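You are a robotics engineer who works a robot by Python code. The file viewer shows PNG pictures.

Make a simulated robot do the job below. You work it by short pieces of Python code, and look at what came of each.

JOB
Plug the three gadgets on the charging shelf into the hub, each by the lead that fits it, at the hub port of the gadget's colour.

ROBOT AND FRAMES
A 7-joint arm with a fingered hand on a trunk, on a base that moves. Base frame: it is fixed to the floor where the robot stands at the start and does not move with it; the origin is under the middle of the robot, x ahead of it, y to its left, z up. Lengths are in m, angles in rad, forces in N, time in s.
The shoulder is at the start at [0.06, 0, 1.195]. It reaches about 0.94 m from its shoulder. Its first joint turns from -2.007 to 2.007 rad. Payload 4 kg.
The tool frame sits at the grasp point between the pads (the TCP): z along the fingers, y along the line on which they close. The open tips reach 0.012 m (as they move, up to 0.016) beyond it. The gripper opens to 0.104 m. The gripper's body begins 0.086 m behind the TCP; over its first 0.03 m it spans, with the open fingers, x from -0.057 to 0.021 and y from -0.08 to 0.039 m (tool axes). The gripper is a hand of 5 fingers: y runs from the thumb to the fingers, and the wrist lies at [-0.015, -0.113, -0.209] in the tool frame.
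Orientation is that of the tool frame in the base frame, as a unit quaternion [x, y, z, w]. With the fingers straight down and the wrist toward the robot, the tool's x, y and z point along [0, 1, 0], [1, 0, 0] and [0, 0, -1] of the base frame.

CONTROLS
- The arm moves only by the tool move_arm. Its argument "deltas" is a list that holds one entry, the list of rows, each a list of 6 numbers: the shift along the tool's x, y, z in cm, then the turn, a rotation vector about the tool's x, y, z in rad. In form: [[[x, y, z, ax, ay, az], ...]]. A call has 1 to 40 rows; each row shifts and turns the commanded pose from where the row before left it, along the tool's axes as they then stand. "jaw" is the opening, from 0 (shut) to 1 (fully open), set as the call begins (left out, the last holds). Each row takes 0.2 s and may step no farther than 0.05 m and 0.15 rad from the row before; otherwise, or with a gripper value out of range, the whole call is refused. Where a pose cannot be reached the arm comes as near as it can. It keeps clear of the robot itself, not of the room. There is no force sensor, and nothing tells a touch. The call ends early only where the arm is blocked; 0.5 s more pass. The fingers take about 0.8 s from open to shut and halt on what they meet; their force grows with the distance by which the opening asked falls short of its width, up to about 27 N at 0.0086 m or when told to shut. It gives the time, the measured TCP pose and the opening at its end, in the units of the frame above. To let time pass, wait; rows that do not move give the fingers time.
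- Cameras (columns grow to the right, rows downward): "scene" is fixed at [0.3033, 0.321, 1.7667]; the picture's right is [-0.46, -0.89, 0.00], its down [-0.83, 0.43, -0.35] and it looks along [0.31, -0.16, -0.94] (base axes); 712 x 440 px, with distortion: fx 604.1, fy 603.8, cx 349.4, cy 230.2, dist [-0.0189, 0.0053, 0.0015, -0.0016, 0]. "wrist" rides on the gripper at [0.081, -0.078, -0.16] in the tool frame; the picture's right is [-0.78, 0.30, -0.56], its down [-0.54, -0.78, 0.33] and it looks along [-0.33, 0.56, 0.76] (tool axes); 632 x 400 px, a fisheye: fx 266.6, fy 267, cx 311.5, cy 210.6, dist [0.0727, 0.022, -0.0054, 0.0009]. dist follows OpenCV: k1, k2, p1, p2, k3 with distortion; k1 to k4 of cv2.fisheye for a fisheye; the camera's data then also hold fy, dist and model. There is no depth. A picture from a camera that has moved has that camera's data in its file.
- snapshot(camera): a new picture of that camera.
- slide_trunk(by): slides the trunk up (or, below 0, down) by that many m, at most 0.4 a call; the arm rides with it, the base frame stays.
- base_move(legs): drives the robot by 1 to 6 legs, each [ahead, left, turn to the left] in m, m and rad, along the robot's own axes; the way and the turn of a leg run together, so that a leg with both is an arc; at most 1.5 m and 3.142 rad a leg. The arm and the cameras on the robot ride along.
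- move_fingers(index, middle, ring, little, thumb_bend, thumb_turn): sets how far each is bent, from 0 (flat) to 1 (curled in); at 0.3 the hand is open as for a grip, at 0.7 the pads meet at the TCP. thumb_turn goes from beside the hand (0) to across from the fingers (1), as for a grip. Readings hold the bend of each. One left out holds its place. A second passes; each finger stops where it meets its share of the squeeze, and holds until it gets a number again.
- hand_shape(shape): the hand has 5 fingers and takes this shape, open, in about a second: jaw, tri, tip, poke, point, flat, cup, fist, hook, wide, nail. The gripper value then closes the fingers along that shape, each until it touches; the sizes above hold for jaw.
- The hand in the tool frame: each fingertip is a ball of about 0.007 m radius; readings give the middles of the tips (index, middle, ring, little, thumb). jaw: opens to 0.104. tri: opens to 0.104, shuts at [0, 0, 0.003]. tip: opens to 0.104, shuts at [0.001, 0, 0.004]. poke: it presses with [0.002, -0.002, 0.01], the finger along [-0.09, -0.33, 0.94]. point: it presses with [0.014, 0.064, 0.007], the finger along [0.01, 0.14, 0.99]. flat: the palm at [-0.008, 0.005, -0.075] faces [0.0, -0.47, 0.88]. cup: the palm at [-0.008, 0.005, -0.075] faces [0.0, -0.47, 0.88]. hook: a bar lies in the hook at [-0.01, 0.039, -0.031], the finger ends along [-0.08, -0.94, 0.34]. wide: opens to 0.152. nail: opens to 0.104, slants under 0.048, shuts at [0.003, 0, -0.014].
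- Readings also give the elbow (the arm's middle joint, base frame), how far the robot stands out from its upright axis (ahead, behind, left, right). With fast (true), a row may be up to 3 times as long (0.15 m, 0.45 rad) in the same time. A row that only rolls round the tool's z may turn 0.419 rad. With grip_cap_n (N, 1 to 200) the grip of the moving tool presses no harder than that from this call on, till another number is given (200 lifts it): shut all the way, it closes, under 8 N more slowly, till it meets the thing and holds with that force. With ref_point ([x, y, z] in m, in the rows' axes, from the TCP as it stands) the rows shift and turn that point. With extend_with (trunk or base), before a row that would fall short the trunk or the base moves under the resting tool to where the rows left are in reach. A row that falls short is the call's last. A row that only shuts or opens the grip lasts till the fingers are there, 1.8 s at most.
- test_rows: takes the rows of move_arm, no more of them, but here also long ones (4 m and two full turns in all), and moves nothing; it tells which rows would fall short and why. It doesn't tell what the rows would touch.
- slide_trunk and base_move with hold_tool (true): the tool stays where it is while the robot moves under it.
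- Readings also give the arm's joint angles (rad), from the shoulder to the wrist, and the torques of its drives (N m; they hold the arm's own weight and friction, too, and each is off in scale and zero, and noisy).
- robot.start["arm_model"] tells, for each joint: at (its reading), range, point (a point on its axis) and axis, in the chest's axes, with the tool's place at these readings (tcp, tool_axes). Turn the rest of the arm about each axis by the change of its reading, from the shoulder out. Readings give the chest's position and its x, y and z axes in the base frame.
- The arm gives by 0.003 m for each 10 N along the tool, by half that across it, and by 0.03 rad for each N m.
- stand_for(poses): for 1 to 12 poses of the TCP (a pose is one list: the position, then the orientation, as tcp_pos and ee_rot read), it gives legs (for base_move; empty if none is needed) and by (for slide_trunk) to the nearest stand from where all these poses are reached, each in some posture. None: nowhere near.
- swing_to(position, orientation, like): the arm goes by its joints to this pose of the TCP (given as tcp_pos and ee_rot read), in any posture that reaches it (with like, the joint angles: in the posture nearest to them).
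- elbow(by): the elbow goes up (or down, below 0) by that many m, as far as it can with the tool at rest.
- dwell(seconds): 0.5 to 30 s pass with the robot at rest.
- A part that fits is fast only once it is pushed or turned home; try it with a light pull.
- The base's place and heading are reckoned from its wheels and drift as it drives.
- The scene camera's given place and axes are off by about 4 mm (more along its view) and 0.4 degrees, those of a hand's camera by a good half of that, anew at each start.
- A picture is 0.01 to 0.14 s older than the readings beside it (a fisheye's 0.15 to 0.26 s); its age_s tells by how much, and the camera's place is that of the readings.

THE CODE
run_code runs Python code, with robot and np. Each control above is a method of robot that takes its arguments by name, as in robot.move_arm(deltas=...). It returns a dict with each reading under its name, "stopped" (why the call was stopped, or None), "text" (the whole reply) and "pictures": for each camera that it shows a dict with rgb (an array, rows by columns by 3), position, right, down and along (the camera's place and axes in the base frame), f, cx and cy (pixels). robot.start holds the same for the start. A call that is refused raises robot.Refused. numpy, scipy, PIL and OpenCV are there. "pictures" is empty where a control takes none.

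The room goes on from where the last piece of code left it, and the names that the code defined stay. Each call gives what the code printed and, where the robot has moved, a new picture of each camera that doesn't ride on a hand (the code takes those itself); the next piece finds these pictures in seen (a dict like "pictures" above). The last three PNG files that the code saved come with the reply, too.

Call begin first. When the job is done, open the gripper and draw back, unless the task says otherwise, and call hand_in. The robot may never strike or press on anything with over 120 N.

Request:
begin()

```text
The code runs in /workdir/runs/start0.
clock: 0.0
tcp_pos: [0.5337, 0.0937, 1.1512]
ee_rot: [0.707, 0.707, 0.0, 0.0]
opening: 0.1037
shape: jaw
bend: [0.3, 0.3, 0.3, 0.3, 0.3, 0.97]
fingertips: [[0.0056, 0.0574, 0.0026], [-0.0103, 0.0588, 0.0033], [-0.0289, 0.059, 0.0003], [-0.0432, 0.0573, -0.0194], [0.0002, -0.0587, 0.0018]]
joint angles: [-0.539, 0.202, -0.367, 1.911, -0.126, 0.41, 0.302]
joint torques: [0.1, -9.77, -0.86, -7.53, -0.12, -0.83, -0.07]
elbow: [0.1161, 0.0352, 1.5383]
trunk travel left (down, up): [-0.775, 0.215]
robot x, y, heading: [-0.0005, -0.0001, -0.002]
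stands out: [0.611, 0.276, 0.276, 0.276]
chest position: [0.0019, 0.0017, 1.1949]
chest axes: [[1.0, 0.0, -0.001], [0.0, 1.0, -0.0009], [0.001, 0.0009, 1.0]]
at 0 s; pictures: scene
```

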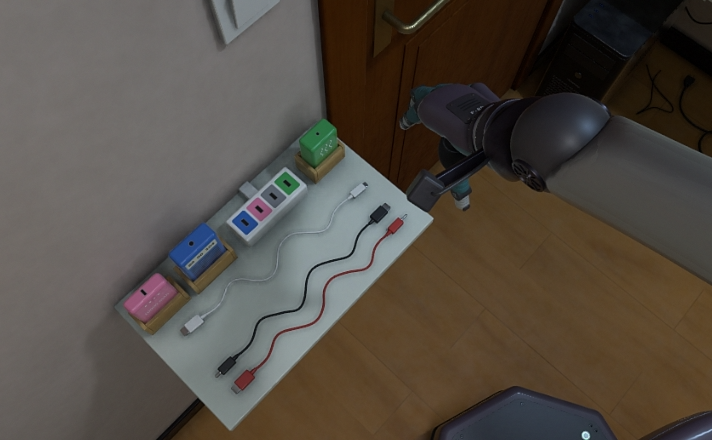

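```python
import json, cv2
from PIL import Image
print(robot.start.keys())
print(robot.start['arm_model'])
for k,v in robot.start['pictures'].items():
    print(k,{a:b for a,b in v.items() if a!='rgb'})
s=robot.snapshot(camera='scene'); w=robot.snapshot(camera='wrist')
print(w['text'])
print({a:b for a,b in w['pictures']['wrist'].items() if a!='rgb'})
im=s['pictures']['scene']['rgb']
Image.fromarray(im[100:440,100:450]).resize((1400,1360),Image.BICUBIC).save('a.png')
Image.fromarray(w['pictures']['wrist']['rgb']).resize((1264,800),Image.BICUBIC).save('b.png')
```

```text
dict_keys(['stopped', 'text', 'clock', 'tcp_pos', 'ee_rot', 'opening', 'shape', 'bend', 'fingertips', 'joint angles', 'joint torques', 'elbow', 'trunk travel left (down, up)', 'robot x, y, heading', 'stands out', 'chest position', 'chest axes', 'pictures', 'arm_model'])
{'at': [-0.53966, 0.20193, -0.36652, 1.91026, -0.12514, 0.41085, 0.30194], 'range': [[-1.95477, 1.95477], [-0.31416, 2.70526], [-2.56563, 2.56563], [0.03491, 2.6529], [-2.86234, 2.86234], [-2.00713, 2.00713], [-3.00197, 3.00197]], 'point': [[0.0589, -0.001, -0.0998], [0.0588, -0.0011, 0.0002], [0.0767, 0.0096, 0.1031], [0.1186, 0.0346, 0.3432], [0.2146, 0.048, 0.287], [0.4185, 0.0764, 0.1675], [0.4606, 0.0765, 0.1117]], 'axis': [[0.001, 0.0009, -1.0], [-0.5138, 0.8579, 0.0003], [0.171, 0.1021, 0.98], [-0.1784, 0.9814, -0.0712], [0.8567, 0.1193, -0.5018], [-0.2374, 0.9549, -0.1782], [0.6026, 0.0009, -0.798]], 'slides': [False, False, False, False, False, False, False], 'tcp': [0.5321, 0.0916, -0.0416], 'tool_axes': [[-0.0001, 1.0, 0.001], [1.0, 0.0001, 0.001], [0.001, 0.001, -1.0]]}
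scene {'position': array([0.3033, 0.321 , 1.7667]), 'right': array([-0.4621, -0.8868,  0.    ]), 'down': array([-0.8314,  0.4332, -0.3481]), 'along': array([ 0.3087, -0.1609, -0.9375]), 'f': 604.1, 'cx': 349.4, 'cy': 230.2, 'fy': 603.8, 'dist': array([-0.0189,  0.0053,  0.0015, -0.0016,  0.    ]), 'model': 'radial', 'age_s': 0.121}
wrist {'position': array([0.457 , 0.175 , 1.3102]), 'right': array([ 0.295 , -0.7761,  0.5573]), 'down': array([-0.778 , -0.5337, -0.3314]), 'along': array([ 0.5547, -0.3359, -0.7613]), 'f': 266.6, 'cx': 311.5, 'cy': 210.6, 'fy': 267.0, 'dist': array([ 0.0727,  0.022 , -0.0054,  0.0009]), 'model': 'fisheye', 'age_s': 0.205}
taken
{'position': array([0.457 , 0.175 , 1.3102]), 'right': array([ 0.295 , -0.7761,  0.5573]), 'down': array([-0.778 , -0.5337, -0.3314]), 'along': array([ 0.5547, -0.3359, -0.7613]), 'f': 266.6, 'cx': 311.5, 'cy': 210.6, 'fy': 267.0, 'dist': array([ 0.0727,  0.022 , -0.0054,  0.0009]), 'model': 'fisheye', 'age_s': 0.205}
at 0 s; pictures: a.png, b.png
```

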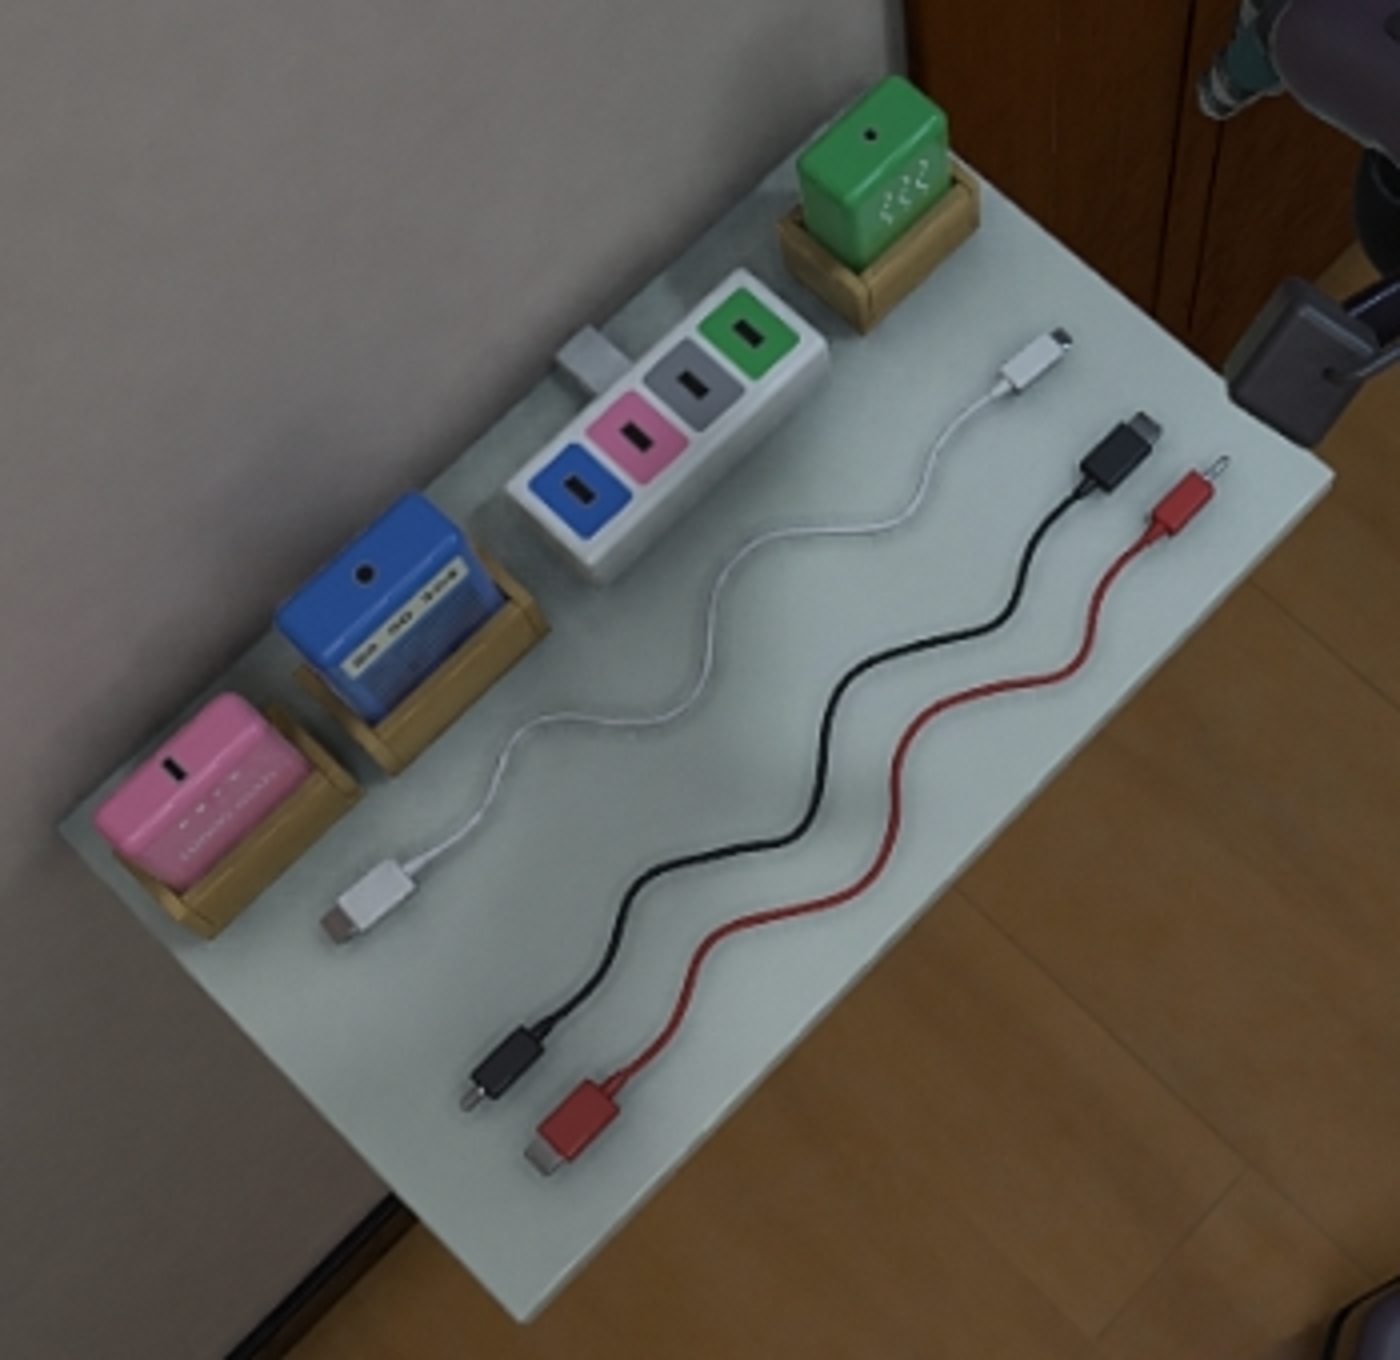

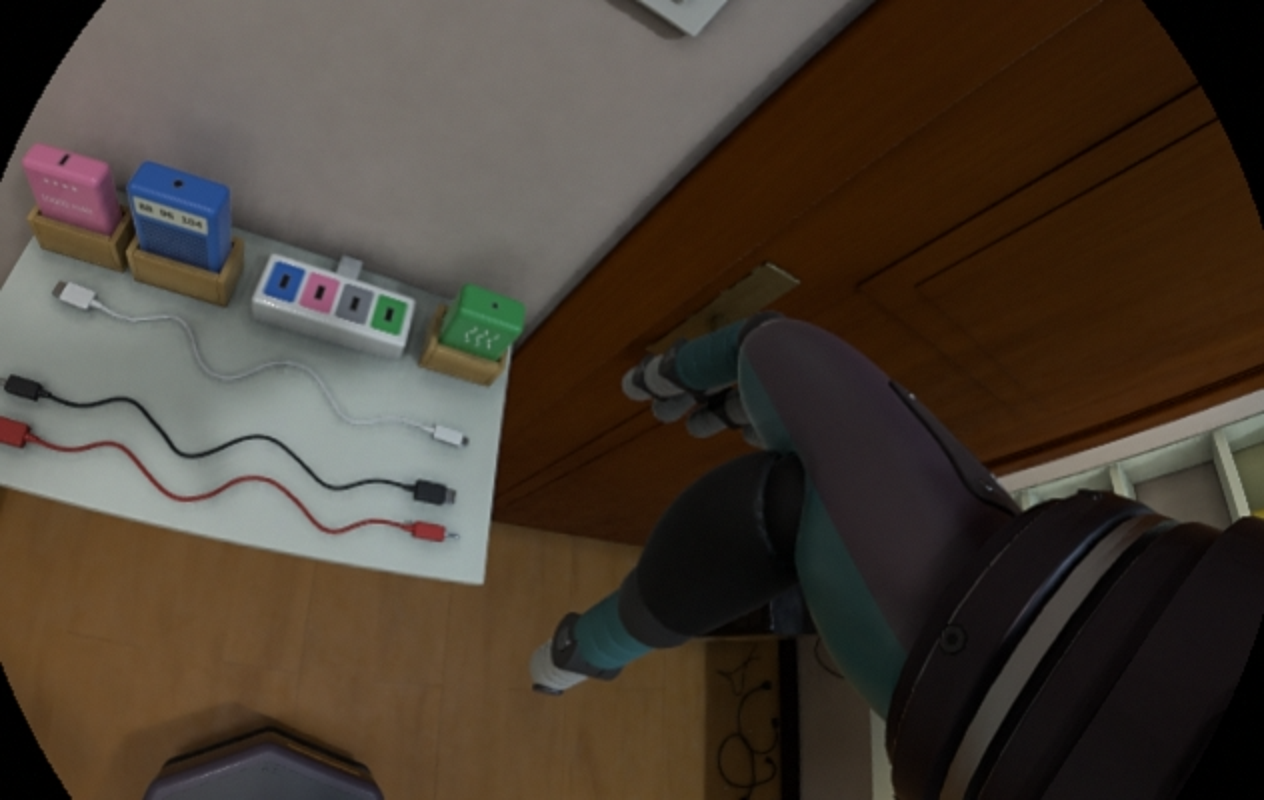

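```python
from scipy.spatial.transform import Rotation as Rot
np.set_printoptions(precision=4,suppress=True,linewidth=160)
def camR(c): return np.array([c['right'],c['down'],c['along']],float)
def camK(c): return np.array([[c['f'],0,c['cx']],[0,c['fy'],c['cy']],[0,0,1.]])
def ray(c,uv):
    p=np.array(uv,float).reshape(1,1,2)
    if c['model']=='fisheye':
        x=(uv[0]-c['cx'])/c['f']; y=(uv[1]-c['cy'])/c['fy']; td=np.hypot(x,y); k=c['dist']; t=td
        for _ in range(30): t=td/(1+k[0]*t**2+k[1]*t**4+k[2]*t**6+k[3]*t**8)
        d=np.array([np.sin(t)*x/max(td,1e-9),np.sin(t)*y/max(td,1e-9),np.cos(t)])
    else:
        q=cv2.undistortPoints(p,camK(c),np.array(c['dist'],float))[0,0]; d=np.array([q[0],q[1],1.])
    d=camR(c).T@d
    return np.array(c['position'],float),d/np.linalg.norm(d)
def proj(c,P):
    P=np.atleast_2d(np.array(P,float)); q=(P-np.array(c['position']))@camR(c).T
    k=np.array(c['dist'],float)
    if c['model']=='fisheye':
        r=np.hypot(q[:,0],q[:,1]); t=np.arctan2(r,q[:,2]); td=t*(1+k[0]*t**2+k[1]*t**4+k[2]*t**6+k[3]*t**8)
        x=q[:,0]/np.maximum(r,1e-12)*td; y=q[:,1]/np.maximum(r,1e-12)*td
    else:
        a=q[:,0]/q[:,2]; b=q[:,1]/q[:,2]; r2=a*a+b*b; g=1+k[0]*r2+k[1]*r2*r2+k[4]*r2**3
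        x=a*g+2*k[2]*a*b+k[3]*(r2+2*a*a); y=b*g+k[2]*(r2+2*b*b)+2*k[3]*a*b
    o=np.stack([c['f']*x+c['cx'],c['fy']*y+c['cy']],1)
    return o[0] if len(o)==1 else o
def tri(obs):
    A=np.zeros((3,3));b=np.zeros(3)
    for c,uv in obs:
        o,d=ray(c,uv); M=np.eye(3)-np.outer(d,d); A+=M;b+=M@o
    P=np.linalg.solve(A,b)
    return P,[np.round(proj(c,P)-np.array(uv),1) for c,uv in obs]
def onz(c,uv,z):
    o,d=ray(c,uv); return o+d*(z-o[2])/d[2]
S0=s['pictures']['scene']; W0=w['pictures']['wrist']
def sA(x,y): return (100+(x+.5)/4-.5,100+(y+.5)/4-.5)
def wB(x,y): return ((x+.5)/2-.5,(y+.5)/2-.5)
pts={'gport':((870,134),(494,305)),'bport':((365,574),(178,184)),'pport':((175,768),(65,159)),
'hb':((579,489),(285,281)),'hp':((636,436),(320,292)),'hgr':((693,385),(354,303)),'hg':((748,333),(389,314)),
'corner':((1335,472),(484,583)),'wA':((375,895),(77,295)),'wC':((1032,362),(448,435)),'kA':((1115,457),(430,492)),'kB':((508,1062),(24,387)),'rB':((1184,502),(428,531)),'rA':((578,1120),(10,432))}
for k,(a,b) in pts.items():
    print(k,*tri([(S0,sA(*a)),(W0,wB(*b))]))
```

```text
gport [0.7086 0.164  0.9971] [array([-1. ,  2.2]), array([ 2.4, -0.3])]
bport [0.6357 0.3864 1.0042] [array([0.1, 0.2]), array([ 0.2, -0.1])]
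pport [0.6084 0.469  0.9913] [array([-0.1, -0.5]), array([-0.4,  0.4])]
hb [0.6591 0.3098 0.9369] [array([0.1, 0.3]), array([ 0.3, -0.2])]
hp [0.6672 0.2827 0.9394] [array([0.1, 0.5]), array([ 0.5, -0.3])]
hgr [0.6739 0.2558 0.9436] [array([0.1, 0.8]), array([ 0.7, -0.4])]
hg [0.6829 0.229  0.9446] [array([0., 1.]), array([ 0.9, -0.5])]
corner [0.5409 0.0612 0.929 ] [array([-3.1,  0.2]), array([2. , 2.5])]
wA [0.5648 0.4382 0.9069] [array([-0.4, -0.8]), array([-0.5,  0.8])]
wC [0.6201 0.1422 0.9535] [array([0. , 0.9]), array([ 0.7, -0.5])]
kA [0.5693 0.1361 0.9695] [array([-0.1, -0.3]), array([-0.2,  0.3])]
kB [0.4898 0.4203 0.9032] [array([-0.9, -1.2]), array([-0.5,  1.4])]
rB [0.5407 0.1267 0.9827] [array([-1.2, -1.1]), array([-0.3,  1.8])]
rA [0.4603 0.4068 0.9022] [array([-1.1, -1.1]), array([-0.4,  1.6])]
at 0 s; pictures: none, as the robot has not moved
```

```python
import time
for p in [(60,826),(524,1322),(1335,472),(950,150)]:
    print(onz(S0,sA(*p),0.90))
def crop(c,uv,r=40,k=8,interp=cv2.INTER_CUBIC):
    rx,ry=(r,r) if np.isscalar(r) else r
    x0=int(round(uv[0]))-rx;y0=int(round(uv[1]))-ry
    im=cv2.copyMakeBorder(c['rgb'],300,300,300,300,cv2.BORDER_CONSTANT)[y0+300:y0+300+2*ry,x0+300:x0+300+2*rx]
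    return cv2.resize(im,None,fx=k,fy=k,interpolation=interp),(x0,y0,k)
def save(n,im): Image.fromarray(im).save(n)
def snap(n='wrist'): return robot.snapshot(camera=n)['pictures'][n]
def gam(im,g=0.6): return (255*(im/255.)**g).astype(np.uint8)
ims=[];ims2=[]
for sh in ['tip','nail']:
    r=robot.hand_shape(shape=sh); print(r['text'])
    for j in [0.3,0.0]:
        r=robot.move_arm(deltas=[[[0]*6]*5],jaw=j); print(sh,j,r['opening'],r['bend'],r['fingertips'])
        ims.append(gam(crop(snap(),(340,240),100,3)[0])); ims2.append(gam(crop(snap('scene'),(450,150),75,4)[0]))
save('a.png',np.vstack([np.hstack(ims[:2]),np.hstack(ims[2:])]))
save('b.png',np.vstack([np.hstack(ims2[:2]),np.hstack(ims2[2:])]))
print(r['text'])
```

```text
[0.6424 0.5316 0.9   ]
[0.4055 0.4502 0.9   ]
[0.5472 0.0477 0.9   ]
[0.7411 0.1153 0.9   ]
clock: 0.9
tcp_pos: [0.5343, 0.0935, 1.1523]
ee_rot: [0.707, 0.707, 0.0, 0.0]
opening: 0.1031
shape: tip
bend: [0.31, 0.9, 0.92, 0.92, 0.3, 0.97]
fingertips: [[0.0, 0.0575, 0.003], [-0.0093, -0.0033, -0.0422], [-0.0245, -0.0078, -0.0503], [-0.0369, -0.0093, -0.0553], [0.0002, -0.0587, 0.0018]]
joint angles: [-0.541, 0.201, -0.368, 1.909, -0.127, 0.414, 0.304]
joint torques: [0.62, -9.57, -0.61, -7.69, -0.04, -0.69, -0.1]
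elbow: [0.1161, 0.0352, 1.5383]
trunk travel left (down, up): [-0.775, 0.215]
robot x, y, heading: [-0.0005, -0.0001, -0.002]
stands out: [0.601, 0.276, 0.276, 0.276]
chest position: [0.0018, 0.0017, 1.1949]
chest axes: [[1.0, 0.0, -0.001], [0.0, 1.0, -0.0009], [0.001, 0.0009, 1.0]]
tip 0.3 0.0298 [0.58, 0.93, 0.95, 0.96, 0.59, 1.0] [[-0.0001, 0.0223, 0.0042], [-0.0089, -0.004, -0.0468], [-0.0248, -0.0065, -0.0554], [-0.0362, -0.0085, -0.0621], [-0.0005, -0.0232, 0.003]]
tip 0.0 0.0 [0.7, 0.99, 1.0, 1.0, 0.7, 1.0] [[0.0023, 0.0023, 0.0045], [-0.0086, -0.0036, -0.0574], [-0.0255, -0.0052, -0.0625], [-0.0359, -0.006, -0.0693], [-0.0032, -0.0059, 0.0027]]
clock: 9.1
tcp_pos: [0.5343, 0.093, 1.1529]
ee_rot: [0.707, 0.707, 0.0, 0.0]
opening: 0.0966
shape: nail
bend: [0.33, 0.93, 0.95, 0.96, 0.32, 0.97]
fingertips: [[-0.0005, 0.0536, 0.0041], [-0.0092, -0.0045, -0.0473], [-0.0247, -0.0072, -0.0559], [-0.0365, -0.0083, -0.062], [0.0006, -0.0557, 0.0036]]
joint angles: [-0.538, 0.197, -0.367, 1.913, -0.126, 0.414, 0.298]
joint torques: [-0.01, -10.15, -0.75, -7.46, -0.11, -0.76, -0.03]
elbow: [0.1201, 0.0382, 1.5354]
trunk travel left (down, up): [-0.775, 0.215]
robot x, y, heading: [-0.0005, -0.0001, -0.002]
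stands out: [0.597, 0.276, 0.276, 0.276]
chest position: [0.0018, 0.0017, 1.1949]
chest axes: [[1.0, 0.0, -0.001], [0.0, 1.0, -0.0009], [0.001, 0.0009, 1.0]]
nail 0.3 0.0307 [0.7, 0.93, 0.95, 0.96, 0.5, 1.0] [[0.0018, 0.0233, -0.0136], [-0.0092, -0.0045, -0.0473], [-0.0245, -0.0069, -0.0547], [-0.0372, -0.0078, -0.0621], [0.002, -0.0226, -0.0145]]
nail 0.0 0.0001 [0.77, 0.99, 1.0, 1.0, 0.51, 1.0] [[0.0046, 0.0027, -0.0138], [-0.0092, -0.0036, -0.0566], [-0.0252, -0.006, -0.063], [-0.0365, -0.0072, -0.0692], [0.0016, -0.0075, -0.0147]]
clock: 14.8
tcp_pos: [0.5343, 0.093, 1.1529]
ee_rot: [0.707, 0.707, 0.0, 0.0]
opening: 0.0001
shape: nail
bend: [0.77, 0.99, 1.0, 1.0, 0.51, 1.0]
fingertips: [[0.0046, 0.0027, -0.0138], [-0.0092, -0.0036, -0.0566], [-0.0252, -0.006, -0.063], [-0.0365, -0.0072, -0.0692], [0.0016, -0.0075, -0.0147]]
joint angles: [-0.538, 0.197, -0.367, 1.913, -0.126, 0.414, 0.298]
joint torques: [0.02, -9.93, -0.98, -7.34, -0.1, -0.76, -0.09]
elbow: [0.1201, 0.0382, 1.5354]
joints allow a turn about the tool's z of: [2.793, 0.0]
trunk travel left (down, up): [-0.775, 0.215]
robot x, y, heading: [-0.0005, -0.0001, -0.002]
stands out: [0.582, 0.276, 0.276, 0.276]
chest position: [0.0018, 0.0017, 1.1949]
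chest axes: [[1.0, 0.0, -0.001], [0.0, 1.0, -0.0009], [0.001, 0.0009, 1.0]]
at 16 s; pictures: scene, a.png, b.png
```

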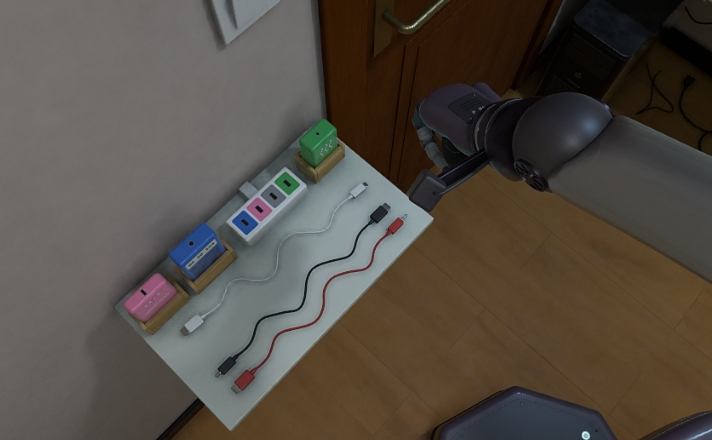

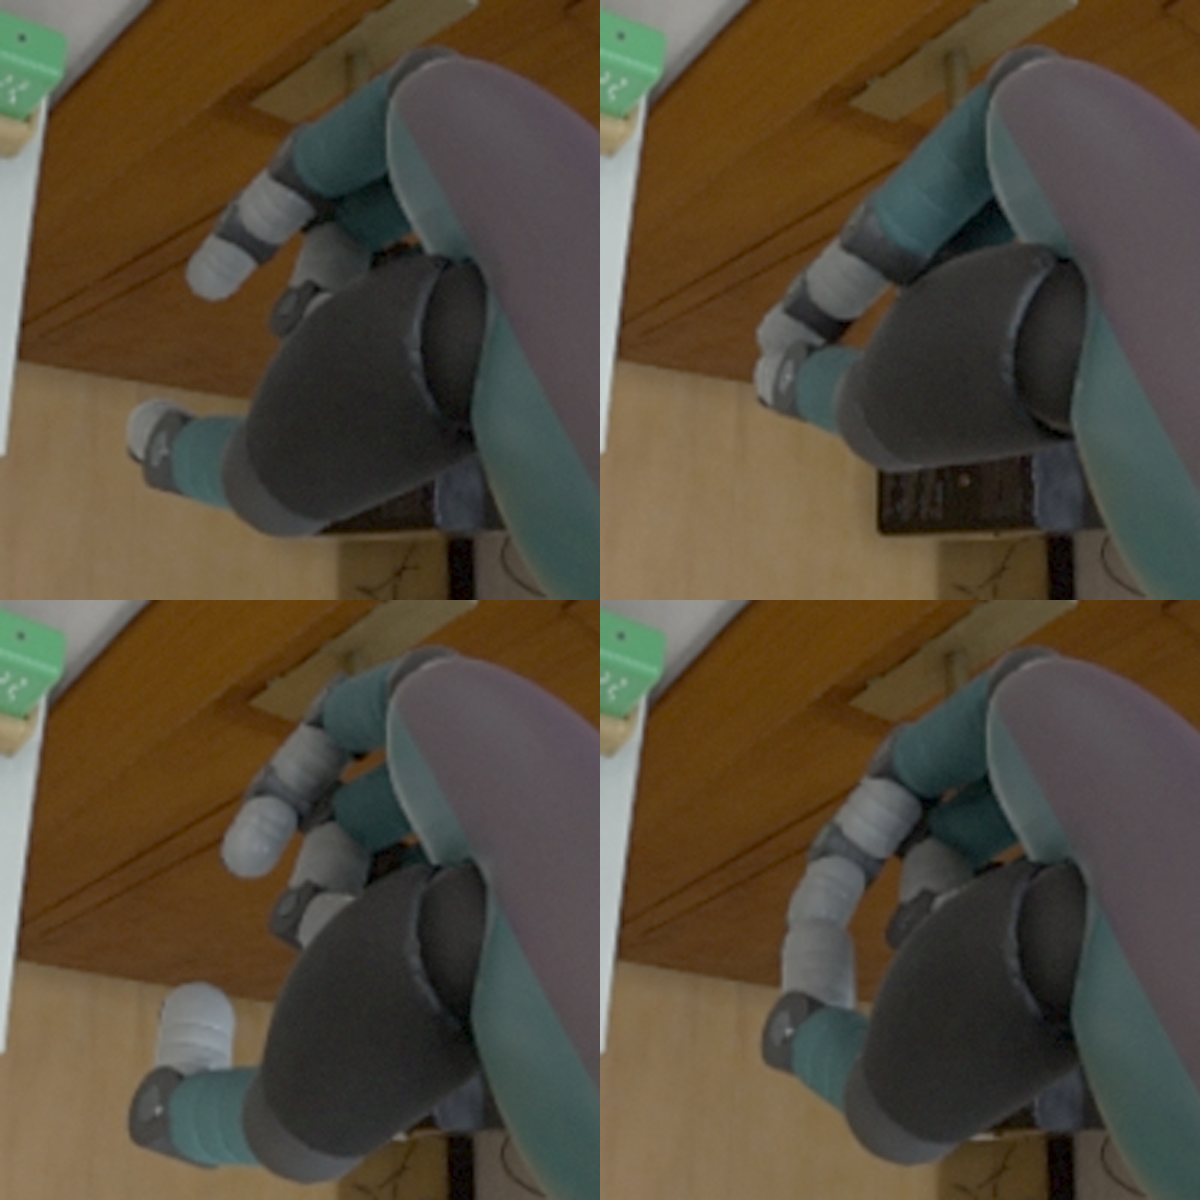

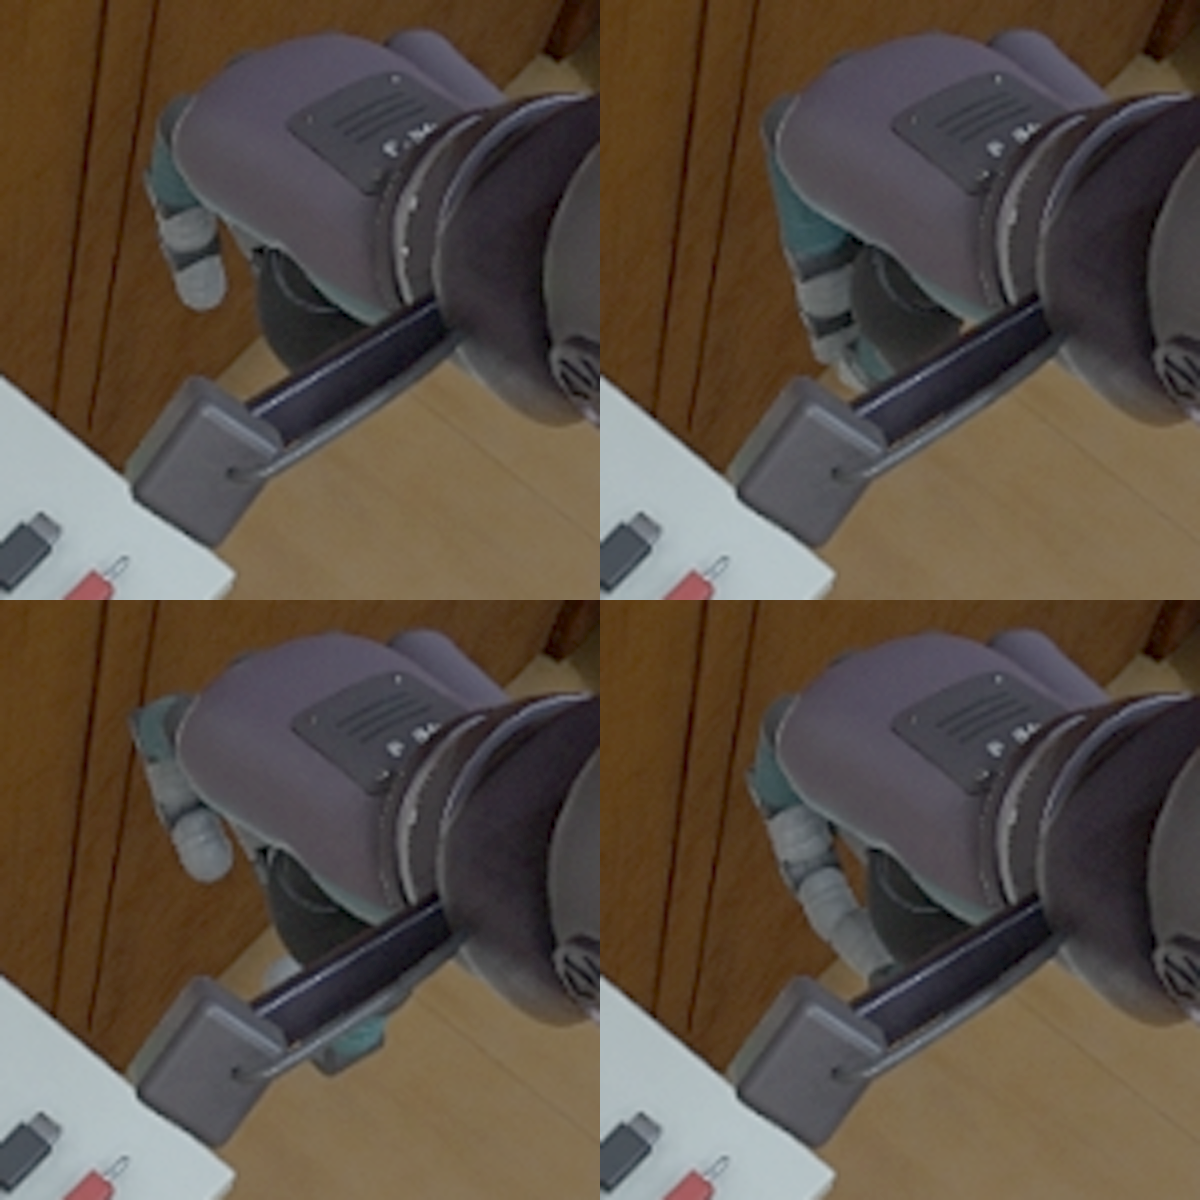

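```python
TH=np.radians(19.2)
RS=Rot.from_euler('z',TH).as_matrix()   # shelf (n,l,u) -> base
def B(p): return RS@np.array(p,float)
def Sx(p): return RS.T@np.array(p,float)
R0=np.array([[0,1,0],[1,0,0],[0,0,-1.]])  # tool axes as columns in shelf frame
def ori(roll=0,yaw=0,pitch=0):
    # roll>0: fingers point toward the left (+l); pitch>0: fingers point toward wall; yaw about vertical. degrees. base frame matrix
    return RS@Rot.from_euler('z',yaw,degrees=True).as_matrix()@Rot.from_euler('y',-pitch,degrees=True).as_matrix()@Rot.from_euler('x',roll,degrees=True).as_matrix()@R0
class St: pass
st=St(); st.last=r; st.p=np.array(r['tcp_pos']); st.R=Rot.from_quat(r['ee_rot']).as_matrix()
def meas(r=None):
    r=r or st.last
    return np.array(r['tcp_pos']),Rot.from_quat(r['ee_rot']).as_matrix()
def rows_to(p0,R0_,p1,R1,step=0.03,astep=0.1,ref=None):
    ref=np.zeros(3) if ref is None else np.array(ref)
    rv=Rot.from_matrix(R0_.T@R1).as_rotvec()
    n=max(1,int(np.ceil(max(np.linalg.norm(p1-p0)/step,np.linalg.norm(rv)/astep))))
    rows=[];p=p0;R=R0_; q0=p0+R0_@ref; q1=p1+R1@ref
    for i in range(1,n+1):
        Rn=R0_@Rot.from_rotvec(rv*i/n).as_matrix(); pn=q0+(q1-q0)*i/n-Rn@ref
        rows.append(list(R.T@(pn-p)*100)+list(rv/n)); p=pn;R=Rn
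    return rows
def brief(r):
    p,R=meas(r)
    print('tcp',Sx(p),'err mm',np.round(Sx(p-st.p)*1000,1),'rot err',np.round(np.degrees(Rot.from_matrix(RS.T@R@st.R.T@RS).as_rotvec()),2),'open',r['opening'],'q',r['joint angles'],'STOP '+str(r['stopped']) if r['stopped'] else '')
def go(p=None,R=None,step=0.03,astep=0.1,jaw=None,hold=0,quiet=False,ref=None,**kw):
    p1=st.p if p is None else B(p); R1=st.R if R is None else R
    rows=rows_to(st.p,st.R,p1,R1,step,astep,ref)+[[0.]*6]*hold
    if jaw is not None: kw['jaw']=jaw
    for i in range(0,len(rows),40):
        r=robot.move_arm(deltas=[[list(map(float,x)) for x in rows[i:i+40]]],**kw); st.last=r
        if r['stopped']:
            print(r['text']); st.p,st.R=meas(r); raise RuntimeError('stopped')
    st.p=p1; st.R=R1
    if not quiet: brief(r)
    return r
def test(p,R,p0=None,R0_=None):
    rows=rows_to(st.p,st.R,B(p),R,0.05,0.15)
    return robot.test_rows(deltas=[[list(map(float,x)) for x in rows]])['text']
print(Sx(st.p))
for k,(a,b) in pts.items(): print(k,Sx(tri([(S0,sA(*a)),(W0,wB(*b))])[0]))
print([Sx(onz(S0,sA(*p),0.90)) for p in [(60,826),(524,1322),(1335,472),(950,150)]])
r=robot.hand_shape(shape='tip'); st.last=r
go(jaw=0.3,hold=4)
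views=[]
def view():
    robot.dwell(seconds=0.5)
    r=robot.snapshot(camera='wrist'); c=dict(r['pictures']['wrist']); 
    c['tcp'],c['R']=meas(); c['tips']=np.array(st.last['fingertips']); views.append(c); return c
go([0.62,-0.08,1.10],ori()); view()
go([0.64,0.05,1.08],ori()); view()
save('a.png',cv2.resize(gam(views[0]['rgb'],.8),None,fx=2,fy=2,interpolation=cv2.INTER_CUBIC))
save('b.png',cv2.resize(gam(views[1]['rgb'],.8),None,fx=2,fy=2,interpolation=cv2.INTER_CUBIC))
print(robot.snapshot(camera='wrist').keys())
```

```text
[ 0.5352 -0.0879  1.1529]
gport [ 0.7231 -0.0782  0.9971]
bport [0.7274 0.1559 1.0042]
pport [0.7288 0.2428 0.9913]
hb [0.7243 0.0758 0.9369]
hp [0.7231 0.0475 0.9394]
hgr [0.7205 0.02   0.9436]
hg [ 0.7202 -0.0083  0.9446]
corner [ 0.5309 -0.1201  0.929 ]
wA [0.6775 0.2281 0.9069]
wC [ 0.6324 -0.0697  0.9535]
kA [ 0.5824 -0.0587  0.9695]
kB [0.6008 0.2358 0.9032]
rB [ 0.5523 -0.0582  0.9827]
rA [0.5685 0.2328 0.9022]
[array([0.7815, 0.2908, 0.9   ]), array([0.531 , 0.2918, 0.9   ]), array([ 0.5324, -0.1349,  0.9   ]), array([ 0.7378, -0.1348,  0.9   ])]
tcp [ 0.5352 -0.0879  1.1529] err mm [0. 0. 0.] rot err [0. 0. 0.] open 0.0307 q [-0.538, 0.197, -0.367, 1.913, -0.126, 0.414, 0.298] 
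tcp [ 0.6182 -0.0807  1.1002] err mm [-1.8 -0.7  0.2] rot err [-0.12 -0.23  0.08] open 0.0308 q [-0.122, 0.482, 0.058, 1.682, 0.227, 0.344, -0.36] 
tcp [0.6388 0.0502 1.0798] err mm [-1.2  0.2 -0.2] rot err [-0.09 -0.07 -0.08] open 0.0308 q [-0.602, 0.562, -0.204, 1.635, 0.099, 0.311, 0.044] 
dict_keys(['stopped', 'text', 'taken', 'pictures'])
at 26 s; pictures: scene, a.png, b.png
```

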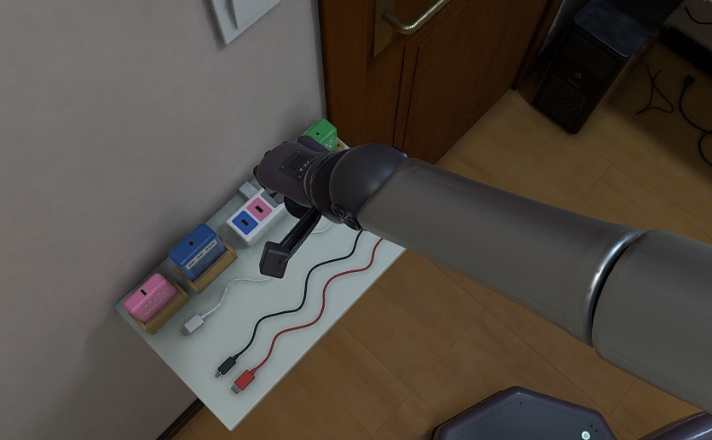

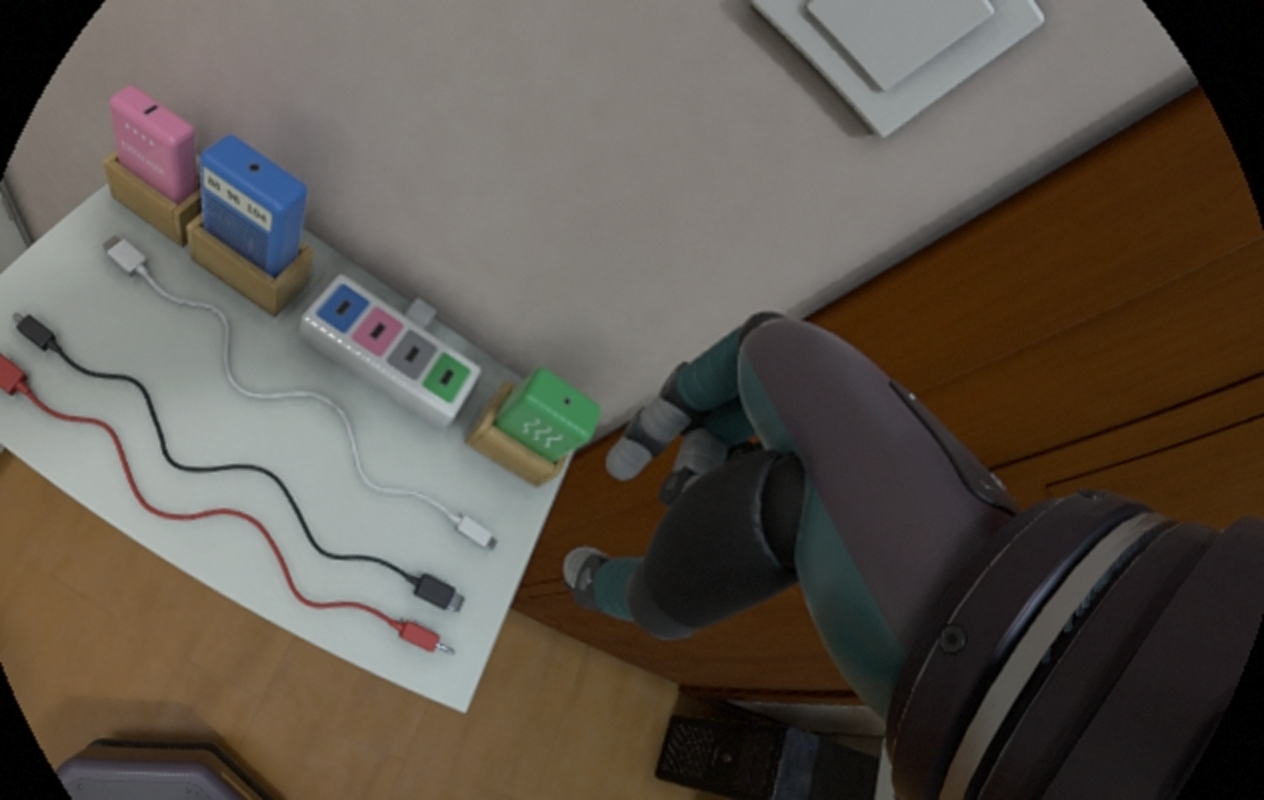

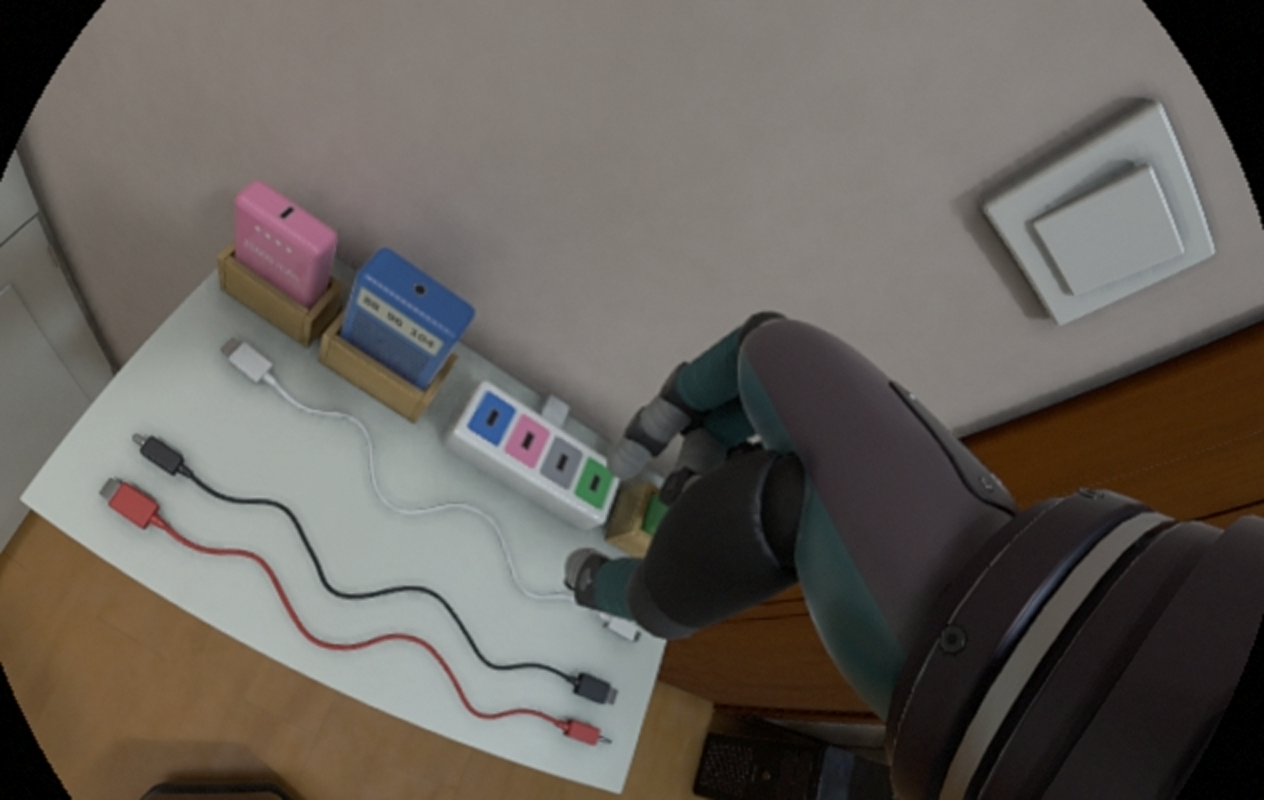

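```python
go([0.66,0.17,1.07],ori()); view()
go([0.66,0.28,1.07],ori(roll=-10)); view()
go([0.58,0.20,1.00],ori(roll=-20)); view()
go([0.60,0.03,1.02],ori(roll=-30)); view()
go([0.60,-0.10,1.02],ori(roll=-30)); view()
go([0.66,-0.04,1.06],ori(roll=-45)); view()
def big(c,k=2,g=.8): return cv2.resize(gam(c['rgb'],g),None,fx=k,fy=k,interpolation=cv2.INTER_CUBIC)
save('a.png',np.vstack([big(views[2]),big(views[3])]))
save('b.png',np.vstack([big(views[4]),big(views[5])]))
save('c.png',np.vstack([big(views[6]),big(views[7])]))
```

```text
tcp [0.6591 0.1693 1.0706] err mm [-0.9 -0.7  0.6] rot err [-0.09 -0.07 -0.08] open 0.0308 q [-0.929, 0.71, -0.379, 1.454, 0.052, 0.398, 0.335] 
tcp [0.6596 0.2793 1.0703] err mm [-0.4 -0.7  0.3] rot err [-0.06 -0.12 -0.14] open 0.0308 q [-1.216, 0.923, -0.571, 1.143, -0.061, 0.684, 0.602] 
tcp [0.5794 0.2005 1.0005] err mm [-0.6  0.5  0.5] rot err [-0.01 -0.1  -0.08] open 0.0308 q [-1.431, 0.908, -0.737, 1.585, -0.183, 0.443, 0.726] 
tcp [0.599  0.0309 1.0201] err mm [-1.   0.9  0.1] rot err [0.09 0.09 0.07] open 0.0308 q [-1.25, 0.848, -0.824, 1.749, -0.312, 0.267, 0.546] 
tcp [ 0.5986 -0.0998  1.0192] err mm [-1.4  0.2 -0.8] rot err [ 0.17 -0.02  0.01] open 0.0308 q [-0.935, 0.775, -0.757, 1.829, -0.391, 0.052, 0.384] 
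tcp [ 0.6584 -0.0393  1.0599] err mm [-1.6  0.7 -0.1] rot err [-0.17  0.14 -0.22] open 0.0308 q [-1.152, 0.972, -0.908, 1.546, -0.393, 0.379, 0.443]
at 38 s; pictures: scene, a.png, b.png, c.png
```

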